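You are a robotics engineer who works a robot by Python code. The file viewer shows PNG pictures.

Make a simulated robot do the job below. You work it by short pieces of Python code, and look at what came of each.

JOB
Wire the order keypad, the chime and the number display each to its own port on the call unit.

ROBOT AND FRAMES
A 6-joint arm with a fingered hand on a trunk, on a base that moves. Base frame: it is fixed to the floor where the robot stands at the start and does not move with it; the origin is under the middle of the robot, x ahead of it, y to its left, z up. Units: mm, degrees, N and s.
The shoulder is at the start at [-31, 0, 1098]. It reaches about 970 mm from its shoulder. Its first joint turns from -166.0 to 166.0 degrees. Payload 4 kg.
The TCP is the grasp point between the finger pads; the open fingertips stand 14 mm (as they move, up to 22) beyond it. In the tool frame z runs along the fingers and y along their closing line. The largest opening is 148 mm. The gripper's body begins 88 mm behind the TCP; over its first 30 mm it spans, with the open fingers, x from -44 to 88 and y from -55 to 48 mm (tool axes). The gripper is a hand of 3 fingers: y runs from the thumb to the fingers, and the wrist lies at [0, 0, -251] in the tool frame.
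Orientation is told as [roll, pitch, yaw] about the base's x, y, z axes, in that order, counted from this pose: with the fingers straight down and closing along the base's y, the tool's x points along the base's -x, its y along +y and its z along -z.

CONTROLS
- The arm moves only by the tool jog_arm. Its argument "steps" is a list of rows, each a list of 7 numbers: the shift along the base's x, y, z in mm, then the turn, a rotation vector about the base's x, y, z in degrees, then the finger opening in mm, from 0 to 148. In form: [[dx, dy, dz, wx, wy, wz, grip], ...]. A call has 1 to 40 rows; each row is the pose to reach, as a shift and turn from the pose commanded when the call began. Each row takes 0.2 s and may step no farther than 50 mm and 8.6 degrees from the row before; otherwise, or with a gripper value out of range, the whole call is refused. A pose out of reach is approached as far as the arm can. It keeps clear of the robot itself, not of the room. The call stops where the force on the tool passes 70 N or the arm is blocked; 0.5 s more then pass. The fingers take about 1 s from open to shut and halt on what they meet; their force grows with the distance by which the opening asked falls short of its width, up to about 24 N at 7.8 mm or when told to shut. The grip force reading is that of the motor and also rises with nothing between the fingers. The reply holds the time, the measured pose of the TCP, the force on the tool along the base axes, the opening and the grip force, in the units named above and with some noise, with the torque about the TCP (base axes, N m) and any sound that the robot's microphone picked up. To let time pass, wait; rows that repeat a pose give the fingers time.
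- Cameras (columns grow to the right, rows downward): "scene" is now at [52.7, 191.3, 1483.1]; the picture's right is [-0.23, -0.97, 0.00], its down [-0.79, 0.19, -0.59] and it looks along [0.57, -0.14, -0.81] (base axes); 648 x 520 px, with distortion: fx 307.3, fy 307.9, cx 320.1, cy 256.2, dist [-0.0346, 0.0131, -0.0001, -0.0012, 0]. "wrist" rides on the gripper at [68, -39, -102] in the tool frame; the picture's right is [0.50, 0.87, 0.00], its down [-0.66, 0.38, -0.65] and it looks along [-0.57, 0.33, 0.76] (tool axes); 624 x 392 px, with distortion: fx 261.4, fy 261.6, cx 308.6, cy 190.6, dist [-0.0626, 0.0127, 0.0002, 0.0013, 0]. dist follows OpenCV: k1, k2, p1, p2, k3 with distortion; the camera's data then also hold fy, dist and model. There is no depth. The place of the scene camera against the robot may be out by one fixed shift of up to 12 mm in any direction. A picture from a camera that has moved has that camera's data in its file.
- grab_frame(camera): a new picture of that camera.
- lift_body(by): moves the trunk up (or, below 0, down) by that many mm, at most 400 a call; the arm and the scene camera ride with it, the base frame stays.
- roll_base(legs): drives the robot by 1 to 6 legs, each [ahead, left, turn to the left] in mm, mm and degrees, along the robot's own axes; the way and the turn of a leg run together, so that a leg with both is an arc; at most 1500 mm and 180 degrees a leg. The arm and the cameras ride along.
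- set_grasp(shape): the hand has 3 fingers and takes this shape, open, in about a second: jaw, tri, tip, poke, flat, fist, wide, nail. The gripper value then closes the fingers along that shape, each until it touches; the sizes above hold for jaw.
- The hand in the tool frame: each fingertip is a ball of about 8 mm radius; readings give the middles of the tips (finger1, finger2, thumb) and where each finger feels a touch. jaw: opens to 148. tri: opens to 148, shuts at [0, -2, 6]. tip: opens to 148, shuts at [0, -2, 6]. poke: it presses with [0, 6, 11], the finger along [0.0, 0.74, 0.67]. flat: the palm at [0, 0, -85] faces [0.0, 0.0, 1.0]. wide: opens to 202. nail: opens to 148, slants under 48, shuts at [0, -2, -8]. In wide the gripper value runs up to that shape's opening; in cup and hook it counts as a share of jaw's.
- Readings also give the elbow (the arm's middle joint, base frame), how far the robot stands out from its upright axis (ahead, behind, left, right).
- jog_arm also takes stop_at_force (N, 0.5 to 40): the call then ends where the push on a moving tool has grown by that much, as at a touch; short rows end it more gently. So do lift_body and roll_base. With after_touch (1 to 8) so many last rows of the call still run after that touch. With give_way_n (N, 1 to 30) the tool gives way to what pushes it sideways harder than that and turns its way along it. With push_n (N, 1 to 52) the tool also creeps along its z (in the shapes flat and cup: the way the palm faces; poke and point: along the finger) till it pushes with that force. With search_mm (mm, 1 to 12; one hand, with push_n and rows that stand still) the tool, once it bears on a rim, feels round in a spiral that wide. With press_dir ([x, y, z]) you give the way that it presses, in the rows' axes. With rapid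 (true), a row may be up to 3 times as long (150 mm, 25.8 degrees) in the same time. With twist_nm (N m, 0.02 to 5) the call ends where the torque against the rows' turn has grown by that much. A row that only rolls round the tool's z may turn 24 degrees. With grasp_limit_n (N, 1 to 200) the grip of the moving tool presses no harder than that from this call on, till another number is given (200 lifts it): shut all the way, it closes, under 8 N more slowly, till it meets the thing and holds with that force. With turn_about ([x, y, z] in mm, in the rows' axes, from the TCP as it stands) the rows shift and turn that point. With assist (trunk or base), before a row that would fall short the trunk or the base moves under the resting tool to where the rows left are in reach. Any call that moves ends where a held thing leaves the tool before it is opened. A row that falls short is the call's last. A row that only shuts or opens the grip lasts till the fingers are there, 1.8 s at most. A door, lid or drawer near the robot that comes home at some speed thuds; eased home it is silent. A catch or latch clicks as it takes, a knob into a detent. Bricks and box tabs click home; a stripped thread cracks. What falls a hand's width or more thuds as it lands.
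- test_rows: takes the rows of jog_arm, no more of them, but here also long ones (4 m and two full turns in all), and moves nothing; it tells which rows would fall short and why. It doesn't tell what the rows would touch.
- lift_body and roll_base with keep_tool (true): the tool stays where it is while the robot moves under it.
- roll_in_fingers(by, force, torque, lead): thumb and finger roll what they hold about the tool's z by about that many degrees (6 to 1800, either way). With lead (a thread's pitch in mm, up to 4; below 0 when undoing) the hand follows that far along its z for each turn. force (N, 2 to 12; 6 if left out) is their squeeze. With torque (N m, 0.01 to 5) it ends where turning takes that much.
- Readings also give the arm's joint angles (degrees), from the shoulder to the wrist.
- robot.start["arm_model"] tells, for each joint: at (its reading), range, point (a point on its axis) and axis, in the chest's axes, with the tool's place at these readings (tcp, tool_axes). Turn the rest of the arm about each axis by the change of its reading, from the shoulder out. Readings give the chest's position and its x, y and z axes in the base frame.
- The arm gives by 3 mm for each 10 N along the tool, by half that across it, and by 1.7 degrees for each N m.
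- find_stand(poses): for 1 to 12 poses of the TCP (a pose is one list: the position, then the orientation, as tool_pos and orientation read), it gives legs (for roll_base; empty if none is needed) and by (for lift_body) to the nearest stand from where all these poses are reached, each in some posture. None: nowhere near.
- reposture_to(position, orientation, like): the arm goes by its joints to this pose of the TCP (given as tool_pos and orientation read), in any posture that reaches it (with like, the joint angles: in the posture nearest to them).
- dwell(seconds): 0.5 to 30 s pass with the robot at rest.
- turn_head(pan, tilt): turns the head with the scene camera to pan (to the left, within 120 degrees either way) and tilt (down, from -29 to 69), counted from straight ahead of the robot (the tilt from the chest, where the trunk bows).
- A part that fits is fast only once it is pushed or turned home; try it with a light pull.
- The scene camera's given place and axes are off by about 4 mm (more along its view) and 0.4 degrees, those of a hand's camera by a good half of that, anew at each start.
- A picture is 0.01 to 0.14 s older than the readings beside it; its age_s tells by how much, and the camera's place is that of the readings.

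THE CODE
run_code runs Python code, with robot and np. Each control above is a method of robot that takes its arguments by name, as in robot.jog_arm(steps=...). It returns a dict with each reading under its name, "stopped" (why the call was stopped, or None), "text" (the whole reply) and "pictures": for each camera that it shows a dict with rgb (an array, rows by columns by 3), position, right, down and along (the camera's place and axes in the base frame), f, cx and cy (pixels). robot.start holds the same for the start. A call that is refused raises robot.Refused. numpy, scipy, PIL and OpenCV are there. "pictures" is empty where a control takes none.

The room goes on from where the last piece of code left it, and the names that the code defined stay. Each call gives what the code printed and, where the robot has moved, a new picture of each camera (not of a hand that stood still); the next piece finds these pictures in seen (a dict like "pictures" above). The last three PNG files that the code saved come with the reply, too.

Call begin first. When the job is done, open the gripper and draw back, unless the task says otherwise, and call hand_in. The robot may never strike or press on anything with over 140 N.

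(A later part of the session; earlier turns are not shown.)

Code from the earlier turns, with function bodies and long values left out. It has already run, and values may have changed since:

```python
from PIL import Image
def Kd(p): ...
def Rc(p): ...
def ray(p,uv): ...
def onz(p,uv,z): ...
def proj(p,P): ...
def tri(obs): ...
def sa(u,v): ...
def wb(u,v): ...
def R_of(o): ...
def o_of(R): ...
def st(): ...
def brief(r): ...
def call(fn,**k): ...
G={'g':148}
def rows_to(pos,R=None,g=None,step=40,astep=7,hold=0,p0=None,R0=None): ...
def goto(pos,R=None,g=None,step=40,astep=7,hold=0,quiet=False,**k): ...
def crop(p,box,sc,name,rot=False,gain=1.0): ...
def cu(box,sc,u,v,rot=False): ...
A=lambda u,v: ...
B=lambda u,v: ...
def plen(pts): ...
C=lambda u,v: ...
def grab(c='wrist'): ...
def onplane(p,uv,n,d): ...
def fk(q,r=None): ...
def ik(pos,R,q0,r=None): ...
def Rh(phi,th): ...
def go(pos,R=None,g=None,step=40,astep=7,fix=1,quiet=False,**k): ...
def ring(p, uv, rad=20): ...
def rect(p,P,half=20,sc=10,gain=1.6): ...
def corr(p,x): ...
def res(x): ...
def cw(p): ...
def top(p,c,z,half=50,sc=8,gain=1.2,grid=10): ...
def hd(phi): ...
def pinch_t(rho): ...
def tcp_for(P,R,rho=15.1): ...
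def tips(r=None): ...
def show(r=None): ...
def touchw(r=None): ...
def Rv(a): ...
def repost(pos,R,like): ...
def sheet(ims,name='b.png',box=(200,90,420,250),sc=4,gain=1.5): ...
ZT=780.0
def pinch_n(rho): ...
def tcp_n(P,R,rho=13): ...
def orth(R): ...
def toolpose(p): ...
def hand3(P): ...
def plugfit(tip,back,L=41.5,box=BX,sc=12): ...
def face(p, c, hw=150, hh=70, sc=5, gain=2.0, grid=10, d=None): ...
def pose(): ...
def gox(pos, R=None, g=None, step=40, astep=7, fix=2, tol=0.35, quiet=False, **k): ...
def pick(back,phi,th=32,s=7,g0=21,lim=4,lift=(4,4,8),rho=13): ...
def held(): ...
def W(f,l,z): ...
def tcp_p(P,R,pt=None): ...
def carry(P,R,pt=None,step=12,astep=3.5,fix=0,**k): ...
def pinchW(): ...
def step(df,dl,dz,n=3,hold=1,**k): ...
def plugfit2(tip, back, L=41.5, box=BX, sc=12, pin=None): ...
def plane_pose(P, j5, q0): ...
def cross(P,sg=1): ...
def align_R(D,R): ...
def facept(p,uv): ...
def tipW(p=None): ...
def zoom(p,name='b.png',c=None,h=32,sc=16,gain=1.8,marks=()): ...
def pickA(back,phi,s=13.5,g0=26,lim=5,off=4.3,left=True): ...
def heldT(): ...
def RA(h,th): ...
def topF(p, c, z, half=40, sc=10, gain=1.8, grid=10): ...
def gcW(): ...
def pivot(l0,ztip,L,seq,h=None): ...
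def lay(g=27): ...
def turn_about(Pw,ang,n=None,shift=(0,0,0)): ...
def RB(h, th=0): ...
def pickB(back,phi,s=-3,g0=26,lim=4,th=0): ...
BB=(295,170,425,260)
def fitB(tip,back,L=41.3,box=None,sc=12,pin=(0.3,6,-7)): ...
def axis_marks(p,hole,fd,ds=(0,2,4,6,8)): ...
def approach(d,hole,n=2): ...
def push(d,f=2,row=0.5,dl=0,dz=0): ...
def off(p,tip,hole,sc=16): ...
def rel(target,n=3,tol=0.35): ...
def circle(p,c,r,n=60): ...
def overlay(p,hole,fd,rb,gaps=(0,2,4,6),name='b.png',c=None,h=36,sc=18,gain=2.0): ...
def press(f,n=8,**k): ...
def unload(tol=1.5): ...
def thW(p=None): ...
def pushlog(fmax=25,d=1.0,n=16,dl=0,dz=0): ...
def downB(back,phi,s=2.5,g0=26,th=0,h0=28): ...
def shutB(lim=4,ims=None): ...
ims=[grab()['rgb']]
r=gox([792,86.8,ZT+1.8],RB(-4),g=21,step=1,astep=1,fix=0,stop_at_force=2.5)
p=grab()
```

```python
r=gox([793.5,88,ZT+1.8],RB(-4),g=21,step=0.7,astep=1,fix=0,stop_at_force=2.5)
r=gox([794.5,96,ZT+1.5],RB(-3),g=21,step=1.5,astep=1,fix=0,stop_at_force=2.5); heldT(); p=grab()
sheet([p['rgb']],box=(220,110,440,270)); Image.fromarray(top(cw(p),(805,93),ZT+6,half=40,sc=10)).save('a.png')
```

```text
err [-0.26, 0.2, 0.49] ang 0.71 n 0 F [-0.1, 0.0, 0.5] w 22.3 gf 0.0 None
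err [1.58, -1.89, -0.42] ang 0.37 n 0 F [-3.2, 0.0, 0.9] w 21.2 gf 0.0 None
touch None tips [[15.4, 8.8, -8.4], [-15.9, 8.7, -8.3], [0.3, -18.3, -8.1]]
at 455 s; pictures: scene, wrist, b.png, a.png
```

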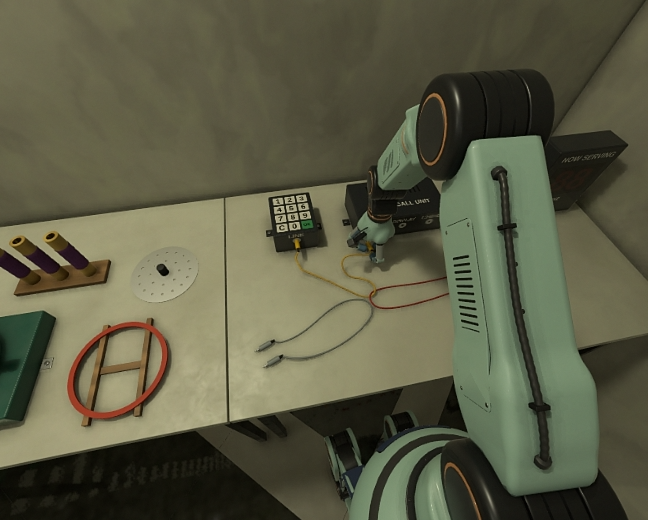

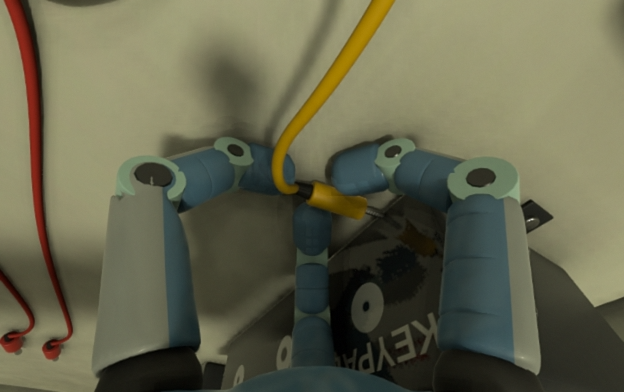

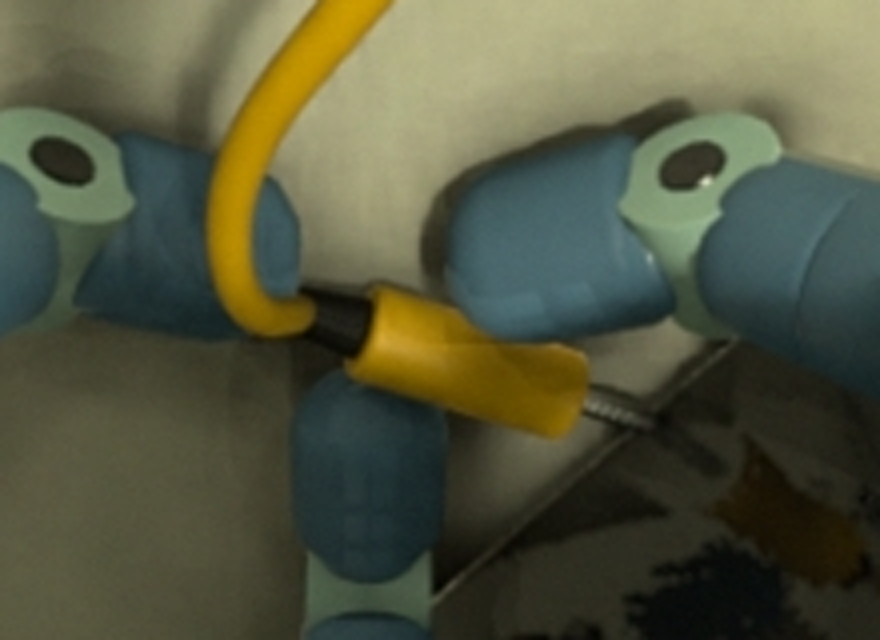

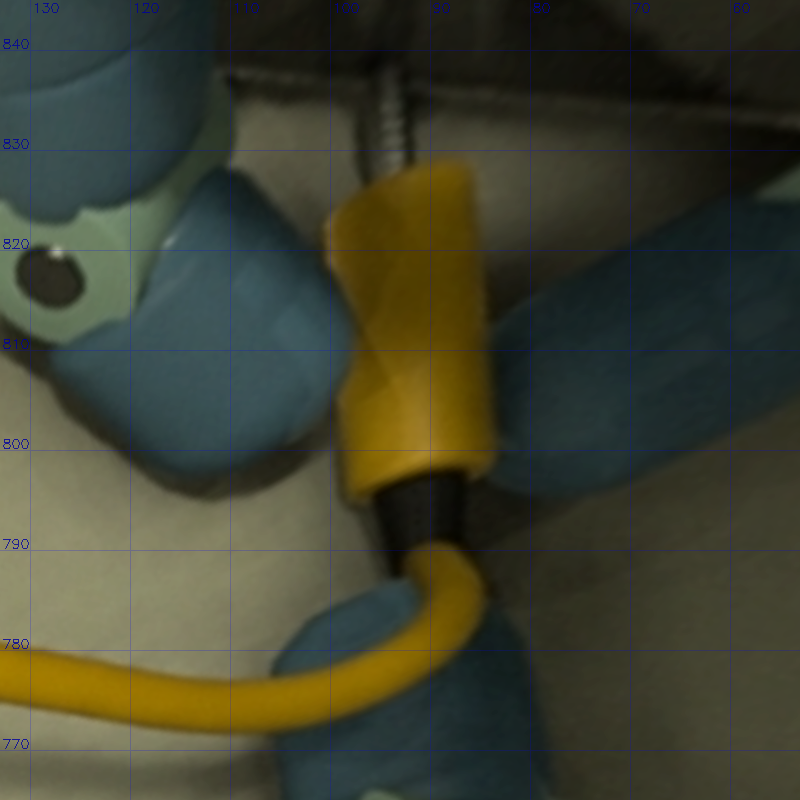

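```python
r=call(robot.jog_arm,steps=[[-1,0,0,0,0,1,21],[-2.5,0,0,0,0,2,21],[-2.5,0,0,0,0,2,21]]); brief(r)
r=call(robot.jog_arm,steps=[[0,0,0,0,0,0,21]]*4,push_n=2.5); brief(r); print(touchw())
ims=[grab()['rgb']]
r=call(robot.jog_arm,steps=[[0,0,0,0,0,0,0]]*5,push_n=2.5,grasp_limit_n=4); brief(r); G['g']=0; heldT(); ims.append(grab()['rgb'])
sheet(ims,box=(220,110,440,270))
```

```text
t 456.0 pos [793.5, 95.9, 779.5] o [-0.3, 0.2, -90.6] F [-0.6, 0.5, -0.3] M [-0.01, -0.02, 0.02] w 20.3 gf 0.0 stop None
t 457.3 pos [792.9, 95.6, 778.9] o [-0.3, 0.2, -90.7] F [-0.2, 0.3, 2.3] M [0.0, -0.01, 0.03] w 21.5 gf 0.1 stop None
[[801.9, 111.5, -0.4], [801.6, 79.3, -0.6], [774.8, 95.8, -1.5]]
t 458.6 pos [792.7, 95.3, 779.0] o [-0.2, 0.2, -90.7] F [-2.0, 0.3, 0.6] M [0.0, -0.03, 0.02] w 13.5 gf 4.4 stop None
touch [[5.3, 7.4, -7.8], [-7.1, 5.6, -6.3], [0.3, -7.1, -8.1]] tips [[11.7, 5.6, -8.9], [-11.4, 6.5, -9.2], [0.2, -14.2, -8.8]]
at 459 s; pictures: scene, wrist, b.png
```

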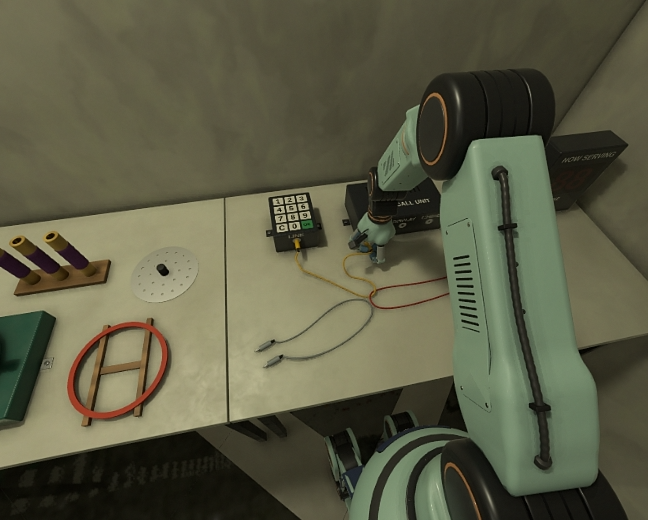

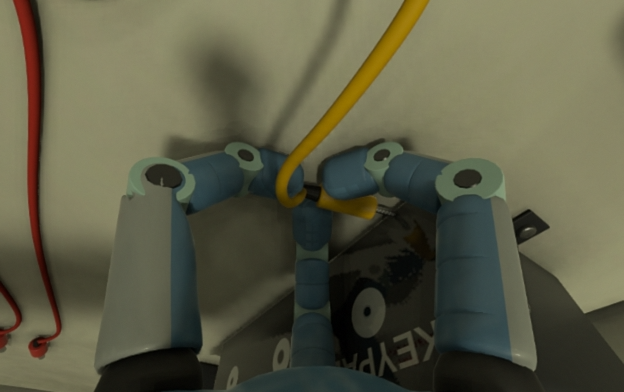

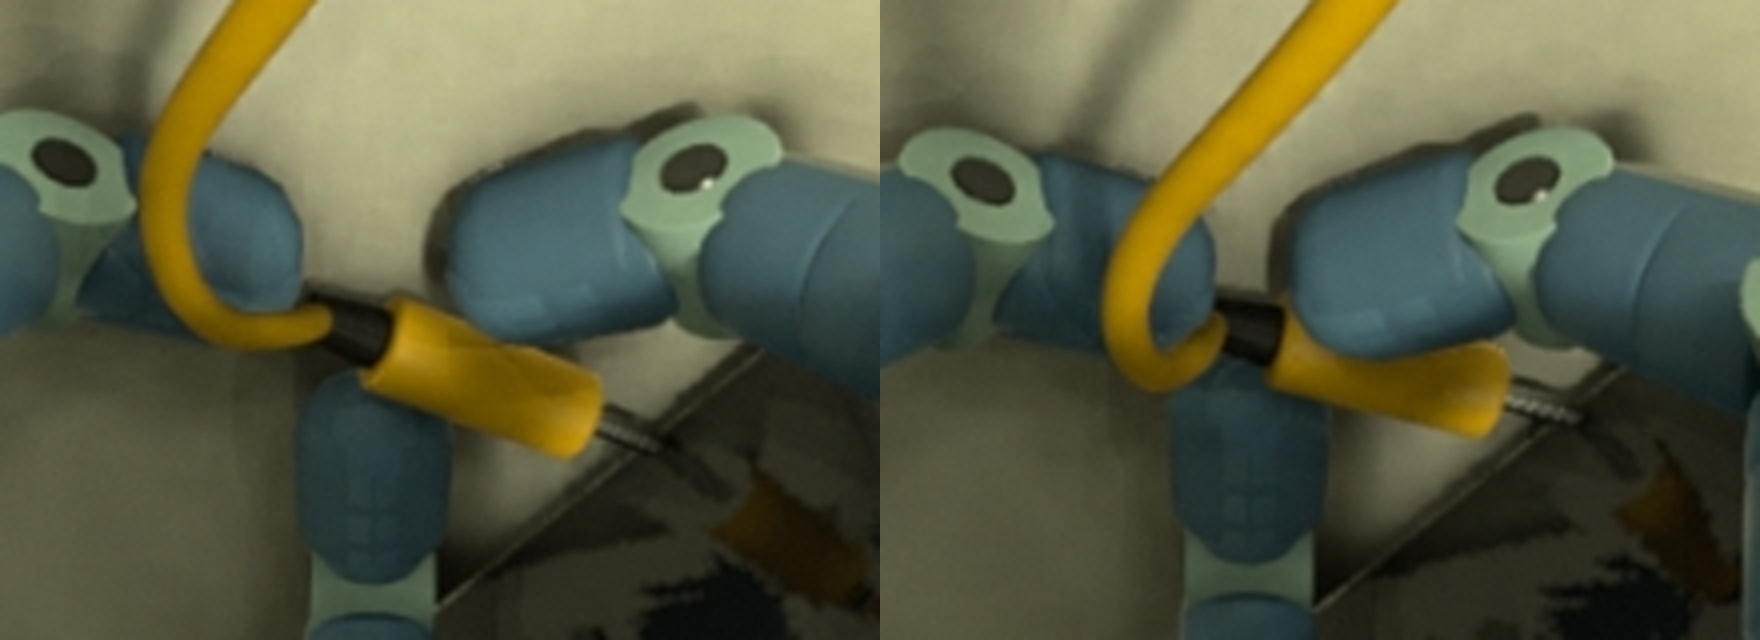

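```python
r=call(robot.jog_arm,steps=[[-1,0,1.5,0,0,0,0],[-3,0,3,0,0,0,0],[-7,0,6,0,0,0,0],[-12,0,12,0,0,0,0],[-16,0,20,0,0,0,0],[-16,0,20,0,0,0,0]]); brief(r); heldT()
r=call(robot.dwell,seconds=1); heldT()
p=grab(); crop(p,BB,12,'a.png')
```

```text
t 460.1 pos [780.1, 94.9, 793.3] o [-0.3, 0.2, -90.7] F [-0.1, -0.5, 0.0] M [0.0, -0.01, 0.04] w 11.0 gf 3.5 stop stopped in row 6: the held thing left the tool; the commanded pose is now the measured one
touch [[4.4, 7.7, -2.7], [-4.5, 8.8, -3.9], None] tips [[12.1, 6.4, -8.0], [-12.3, 5.7, -8.3], [-0.6, -12.0, -9.2]]
touch [[4.7, 6.7, -2.9], [-5.7, 8.6, -3.0], None] tips [[11.6, 5.4, -7.5], [-12.3, 5.7, -8.3], [-0.6, -12.0, -9.2]]
at 461 s; pictures: scene, wrist, a.png
```

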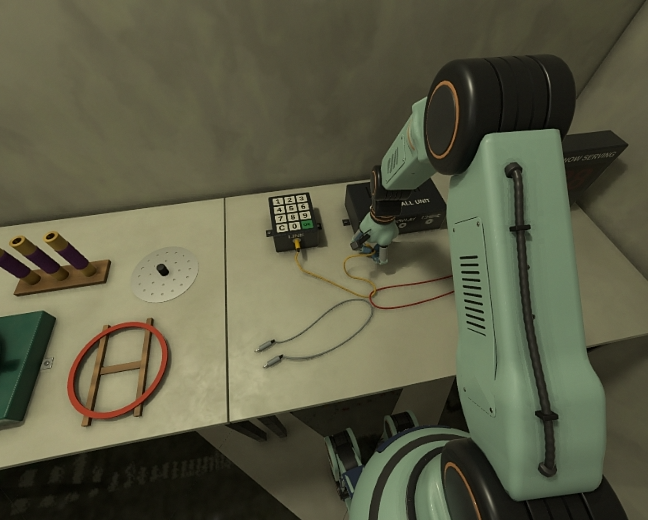

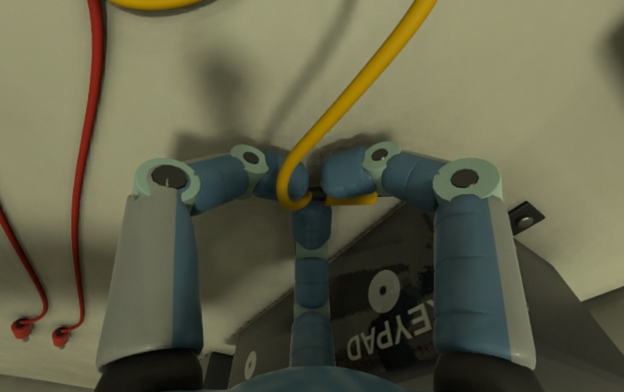

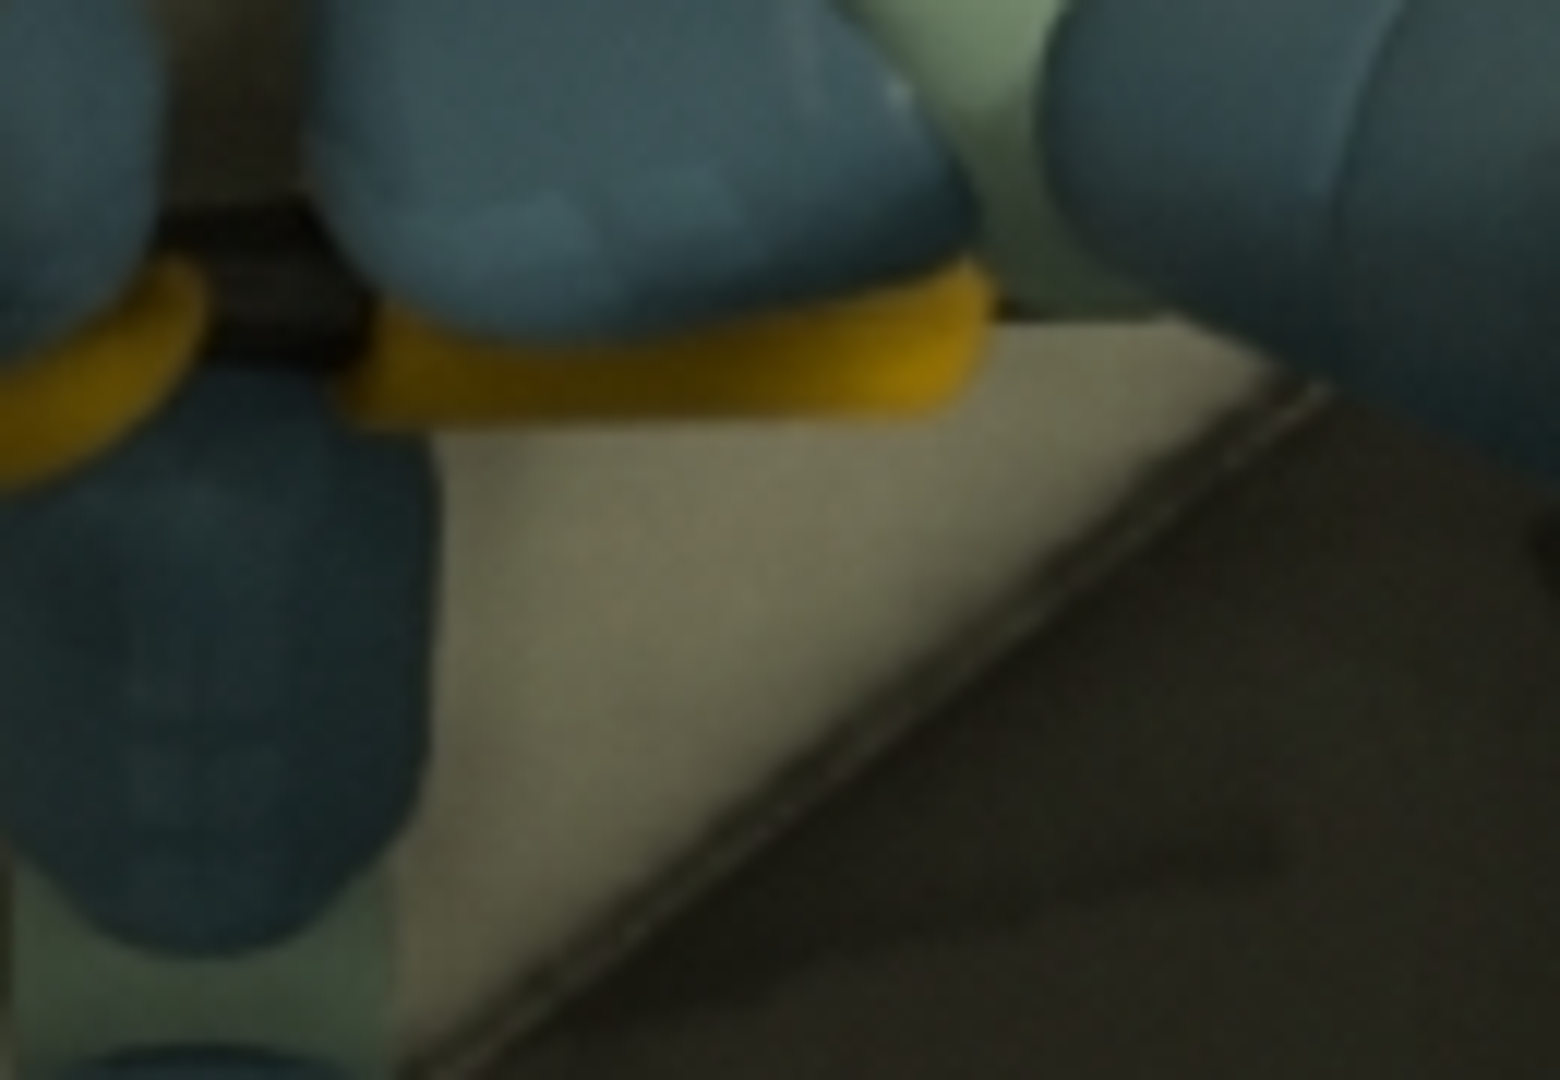

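```python
ims=[]
r=call(robot.jog_arm,steps=[[0,0,-1.5*(i+1),0,0,0,0] for i in range(5)],stop_at_force=2.5); brief(r); heldT(); ims.append(grab()['rgb'])
r=call(robot.jog_arm,steps=[[0,0,-1.0*(i+1),0,0,0,0] for i in range(10)],stop_at_force=3); brief(r); heldT(); ims.append(grab()['rgb'])
r=call(robot.jog_arm,steps=[[0,0,0,0,0,0,0]]*5,push_n=4); brief(r); heldT(); p=grab(); ims.append(p['rgb'])
sheet(ims,box=(220,110,440,270)); Image.fromarray(top(cw(p),(795,95),ZT+6,half=40,sc=10)).save('a.png'); print(pose()[0])
```

```text
t 462.6 pos [777.9, 96.6, 786.5] o [-0.2, 0.2, -90.7] F [0.0, -0.1, 1.2] M [0.02, -0.03, -0.02] w 8.8 gf 3.4 stop None
touch [[5.6, 5.6, -6.7], [-5.3, 5.7, -7.5], None] tips [[11.8, 5.0, -8.2], [-10.9, 5.8, -8.0], [0.5, -10.0, -9.4]]
t 465.2 pos [778.7, 96.1, 779.7] o [-0.2, 0.2, -90.7] F [0.2, -0.3, 1.8] M [0.05, 0.01, 0.02] w 7.3 gf 4.0 stop stopped in row 10: the force on the tool changed by as much as was asked; the commanded pose now lies on the row's line, as far along as the tool got
touch [[3.9, 5.2, -8.3], [-2.4, 5.8, -8.1], None] tips [[9.1, 3.8, -10.1], [-9.2, 3.6, -9.3], [-0.4, -9.7, -9.4]]
t 466.4 pos [778.7, 96.3, 779.4] o [-0.2, 0.2, -90.7] F [-0.1, -0.4, 2.5] M [0.03, -0.03, 0.01] w 6.6 gf 3.9 stop None
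touch [[4.8, 5.5, -7.6], [-4.1, 4.4, -7.8], None] tips [[8.8, 3.7, -9.6], [-9.2, 3.6, -9.3], [-0.4, -9.7, -9.4]]
[779.4  95.3 779.7]
at 466 s; pictures: scene, wrist, b.png, a.png
```

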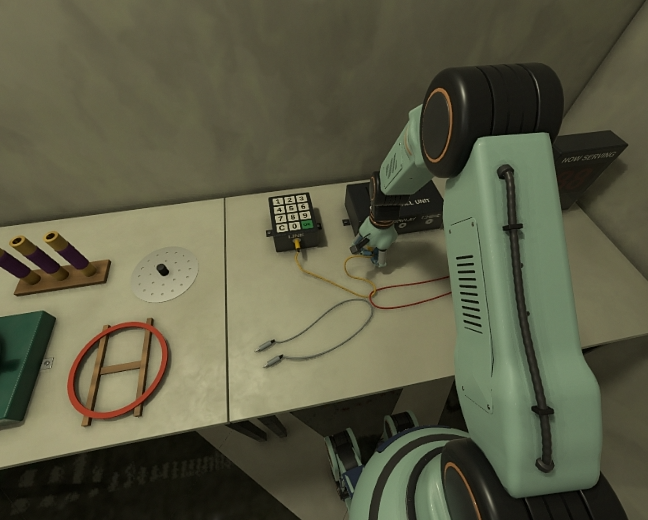

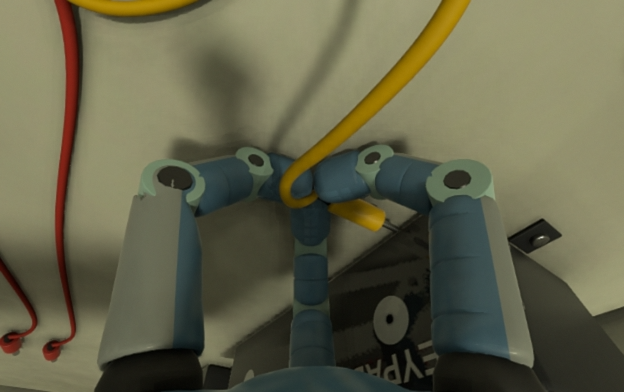

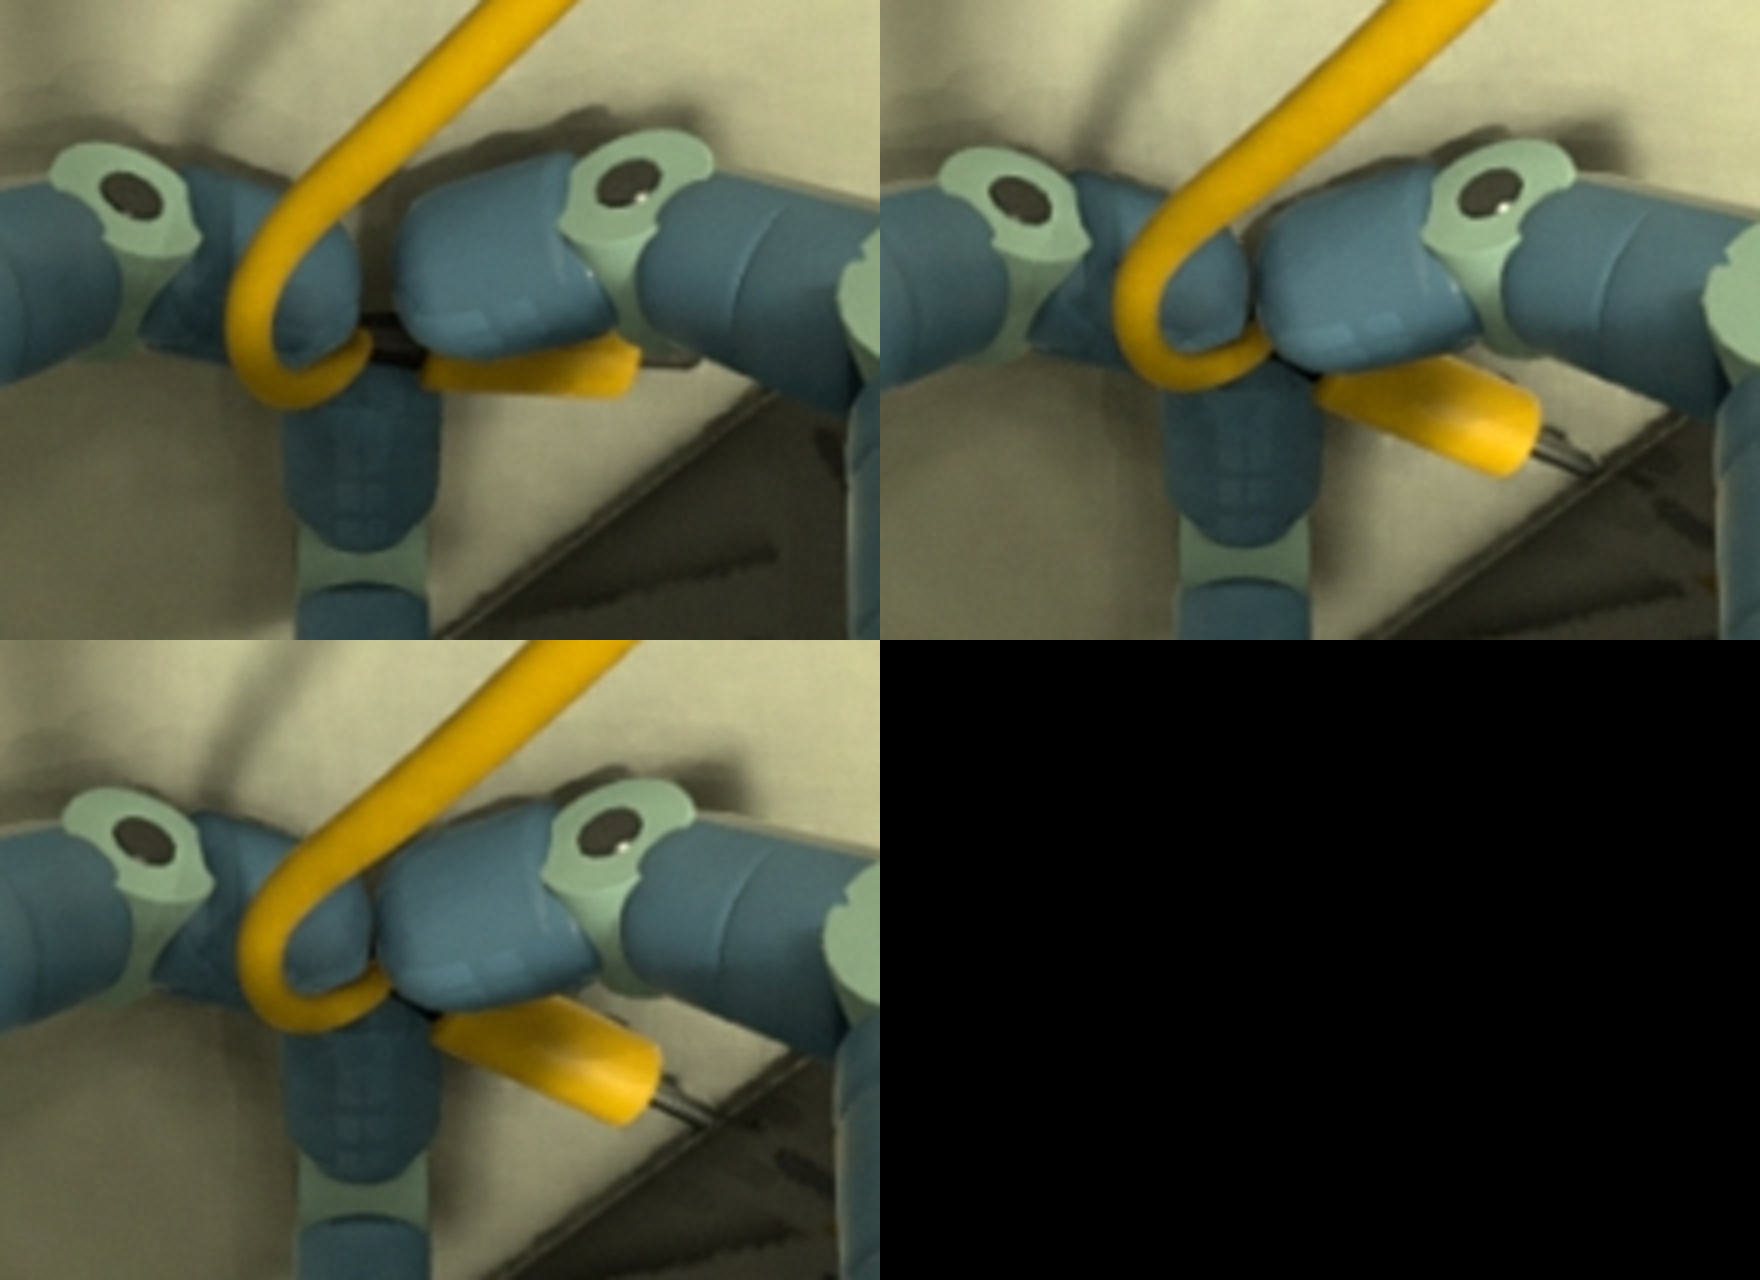

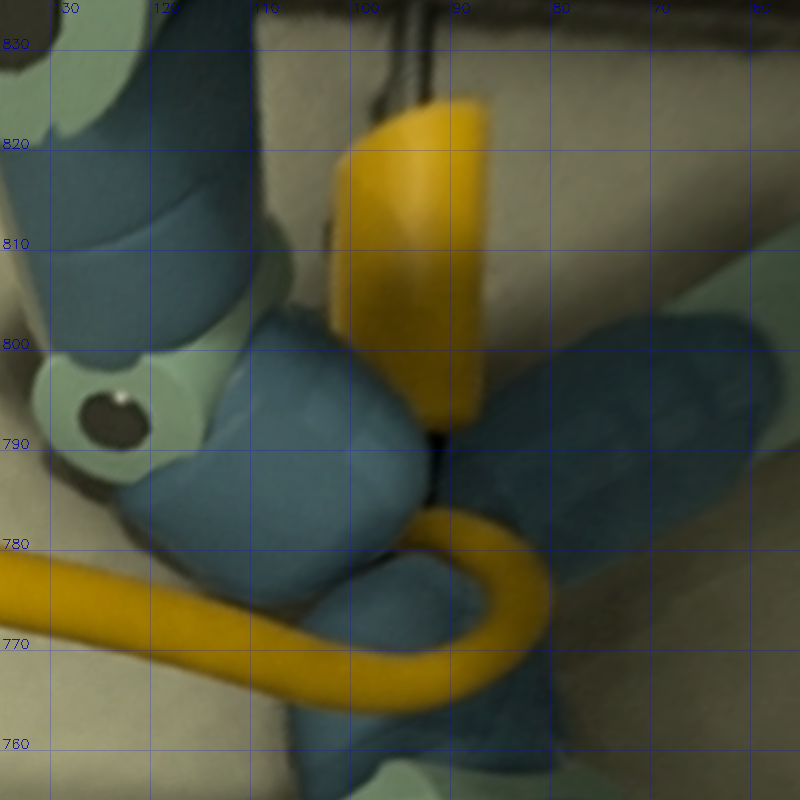

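```python
r=call(robot.jog_arm,steps=[[0,0,2.5,0,0,0,21]]*3); G['g']=21; brief(r)
r=gox([788,94,ZT+1.5],RB(-3),g=21,step=1.5,astep=1,fix=0,stop_at_force=2.5); ims=[grab()['rgb']]
r=gox([794.5,93.5,ZT+1.5],RB(-3),g=21,step=0.7,astep=1,fix=0,stop_at_force=2); heldT(); p=grab(); ims.append(p['rgb'])
sheet(ims,box=(220,110,440,270)); Image.fromarray(top(cw(p),(805,93),ZT+6,half=40,sc=10)).save('a.png'); print(pose()[0])
```

```text
t 467.4 pos [780.0, 95.6, 779.3] o [-0.3, 0.2, -90.7] F [1.4, 0.3, 0.1] M [0.02, -0.02, -0.01] w 20.9 gf 0.0 stop None
err [-1.46, 0.65, 0.69] ang 0.34 n 0 F [-0.3, -0.2, -0.3] w 21.3 gf 0.1 None
err [1.13, -1.87, 0.59] ang 0.35 n 0 F [0.7, -0.4, 0.4] w 21.3 gf 0.0 None
touch None tips [[15.1, 8.5, -7.9], [-15.8, 9.4, -8.4], [-0.1, -17.7, -7.1]]
[795.6  91.6 782.1]
at 472 s; pictures: scene, wrist, b.png, a.png
```

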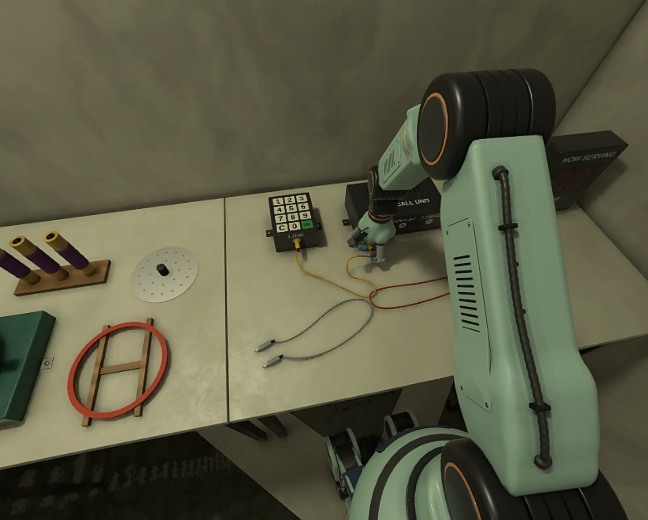

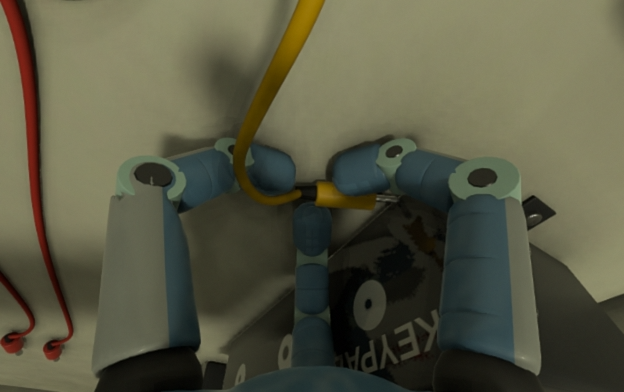

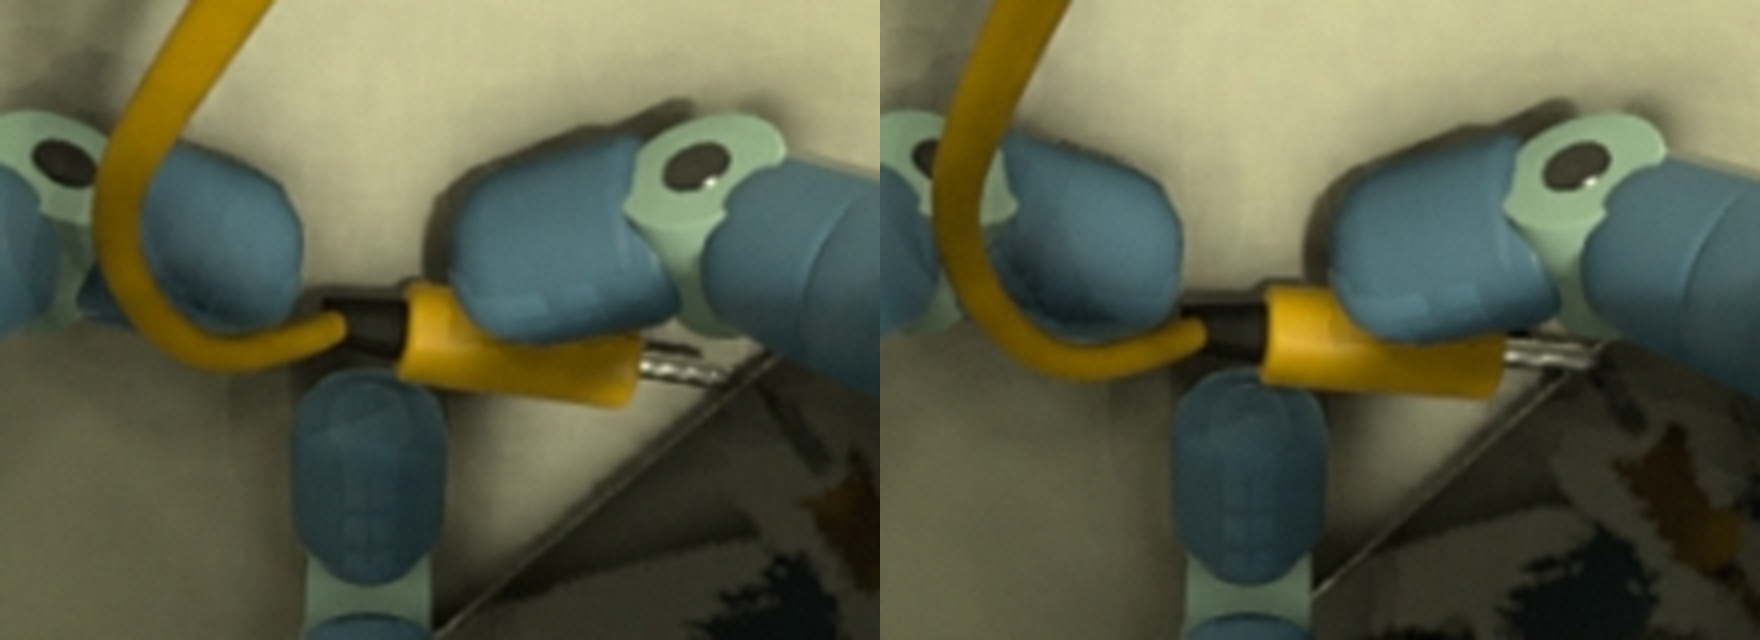

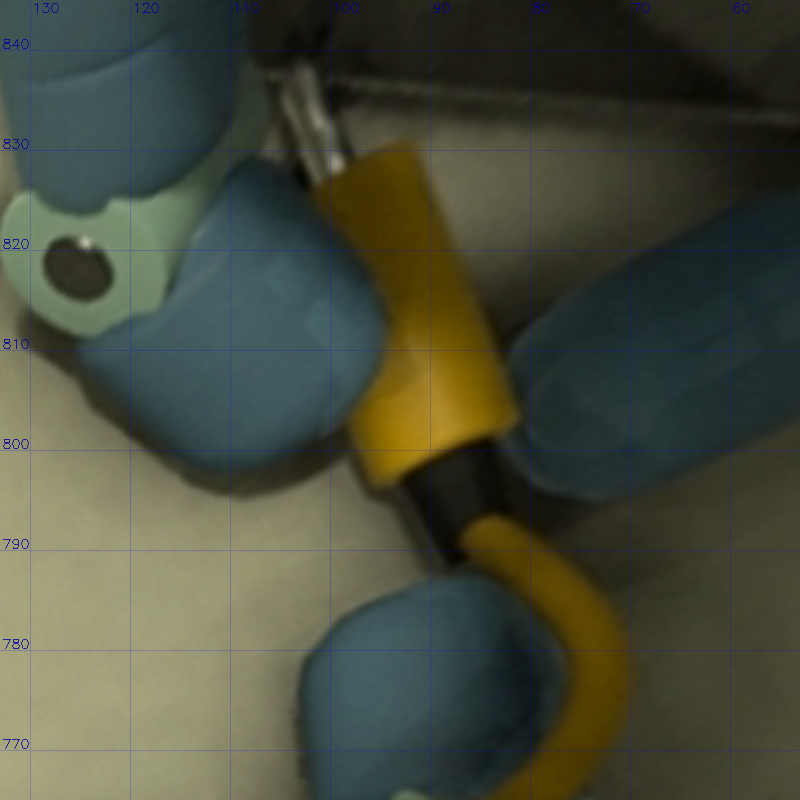

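```python
r=gox([795.5,99,ZT+1.5],RB(-3),g=21,step=1.5,astep=1,fix=0,stop_at_force=3); ims=[grab()['rgb']]
r=gox([794.5,106,ZT+1.5],RB(-3),g=21,step=1.5,astep=1,fix=0,stop_at_force=3); heldT(); p=grab(); ims.append(p['rgb'])
sheet(ims,box=(220,110,440,270)); Image.fromarray(top(cw(p),(805,103),ZT+6,half=40,sc=10)).save('a.png'); print(pose()[0])
```

```text
err [0.19, 1.9, -1.78] ang 0.25 n 0 F [-0.1, -0.3, 0.3] w 21.3 gf 0.1 None
err [1.56, 0.45, 0.21] ang 0.32 n 0 F [-0.3, -0.4, 0.0] w 21.3 gf 0.2 None
touch None tips [[15.1, 8.5, -7.9], [-15.8, 9.4, -8.4], [-0.1, -17.7, -7.1]]
[796.1 106.4 781.7]
at 475 s; pictures: scene, wrist, b.png, a.png
```

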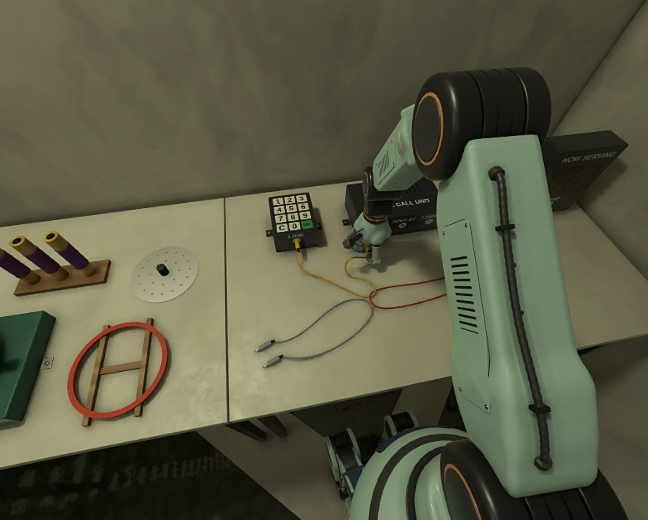

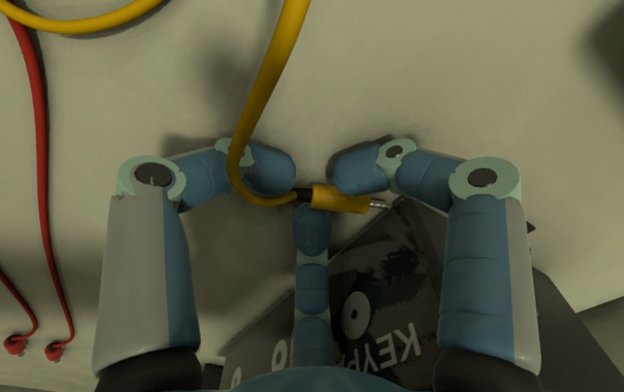

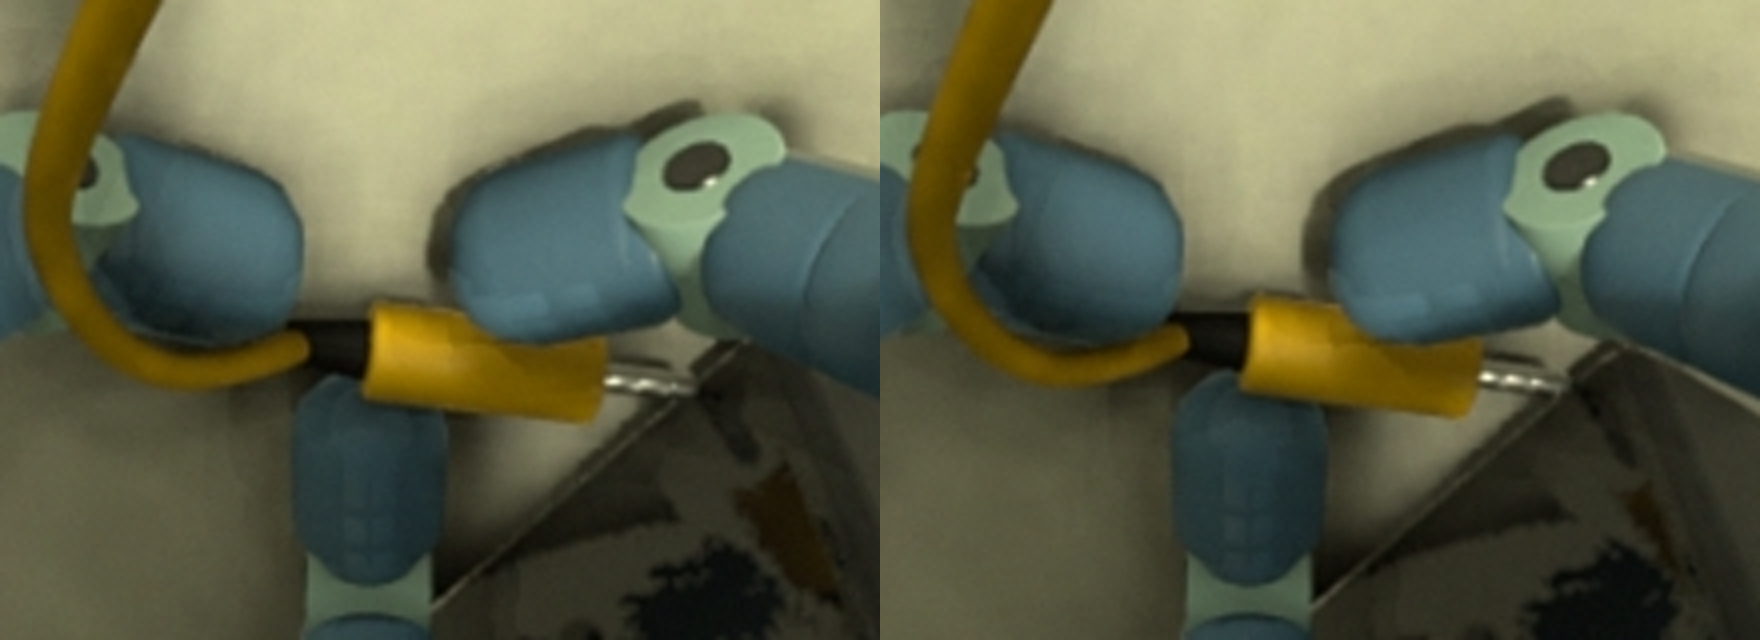

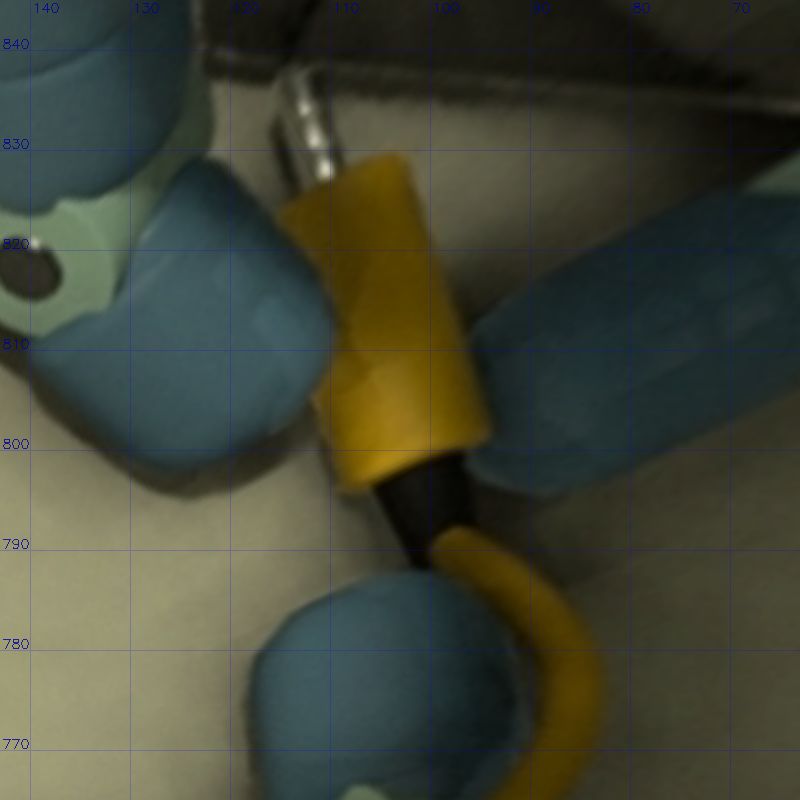

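```python
r=call(robot.jog_arm,steps=[[-1,-1.5,0,0,0,2,21],[-2,-3,0,0,0,4,21],[-2.5,-4,0,0,0,6,21],[-2.5,-4,0,0,0,6,21]],stop_at_force=4); brief(r)
r=call(robot.jog_arm,steps=[[0,0,0,0,0,0,21]]*4,push_n=2.5); brief(r); print(touchw())
ims=[grab()['rgb']]
r=call(robot.jog_arm,steps=[[0,0,0,0,0,0,0]]*5,push_n=2.5,grasp_limit_n=4); brief(r); G['g']=0; heldT(); ims.append(grab()['rgb'])
r=call(robot.jog_arm,steps=[[-2*(i+1),-0.3*(i+1),0.8,0,0,0,0] for i in range(6)]); brief(r); heldT(); p=grab(); ims.append(p['rgb'])
sheet(ims,box=(220,110,440,270)); Image.fromarray(top(cw(p),(795,100),ZT+6,half=40,sc=10)).save('a.png'); print(pose()[0])
```

```text
t 475.7 pos [790.9, 101.9, 779.8] o [-0.2, -0.3, -86.9] F [-0.5, 0.3, -0.1] M [-0.02, 0.0, -0.02] w 21.3 gf 0.1 stop None
t 476.9 pos [793.3, 102.7, 779.4] o [-0.1, -0.4, -87.2] F [-1.5, -0.9, 3.9] M [-0.06, -0.11, -0.1] w 21.4 gf 0.0 stop None
[[802.1, 119.0, -0.0], [803.2, 89.7, 0.7], [775.4, 101.6, 1.1]]
t 478.4 pos [793.3, 102.7, 779.4] o [-0.3, -0.4, -86.8] F [0.6, 1.1, 0.0] M [0.0, 0.01, 0.0] w 1.4 gf 4.2 stop None
touch [None, [-8.6, 7.2, -4.1], None] tips [[12.4, 7.0, -8.9], [-12.3, 7.1, -8.8], [0.0, -2.7, -9.8]]
t 480.2 pos [780.1, 99.7, 781.4] o [-0.3, -0.4, -86.8] F [0.0, 0.1, -0.4] M [0.01, -0.01, 0.02] w 0.5 gf 3.0 stop None
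touch [None, [-3.7, 7.1, -7.7], None] tips [[9.6, 5.9, -9.0], [-10.8, 6.6, -8.7], [0.0, -2.7, -9.8]]
[779.6  99.3 781.5]
at 480 s; pictures: scene, wrist, b.png, a.png
```

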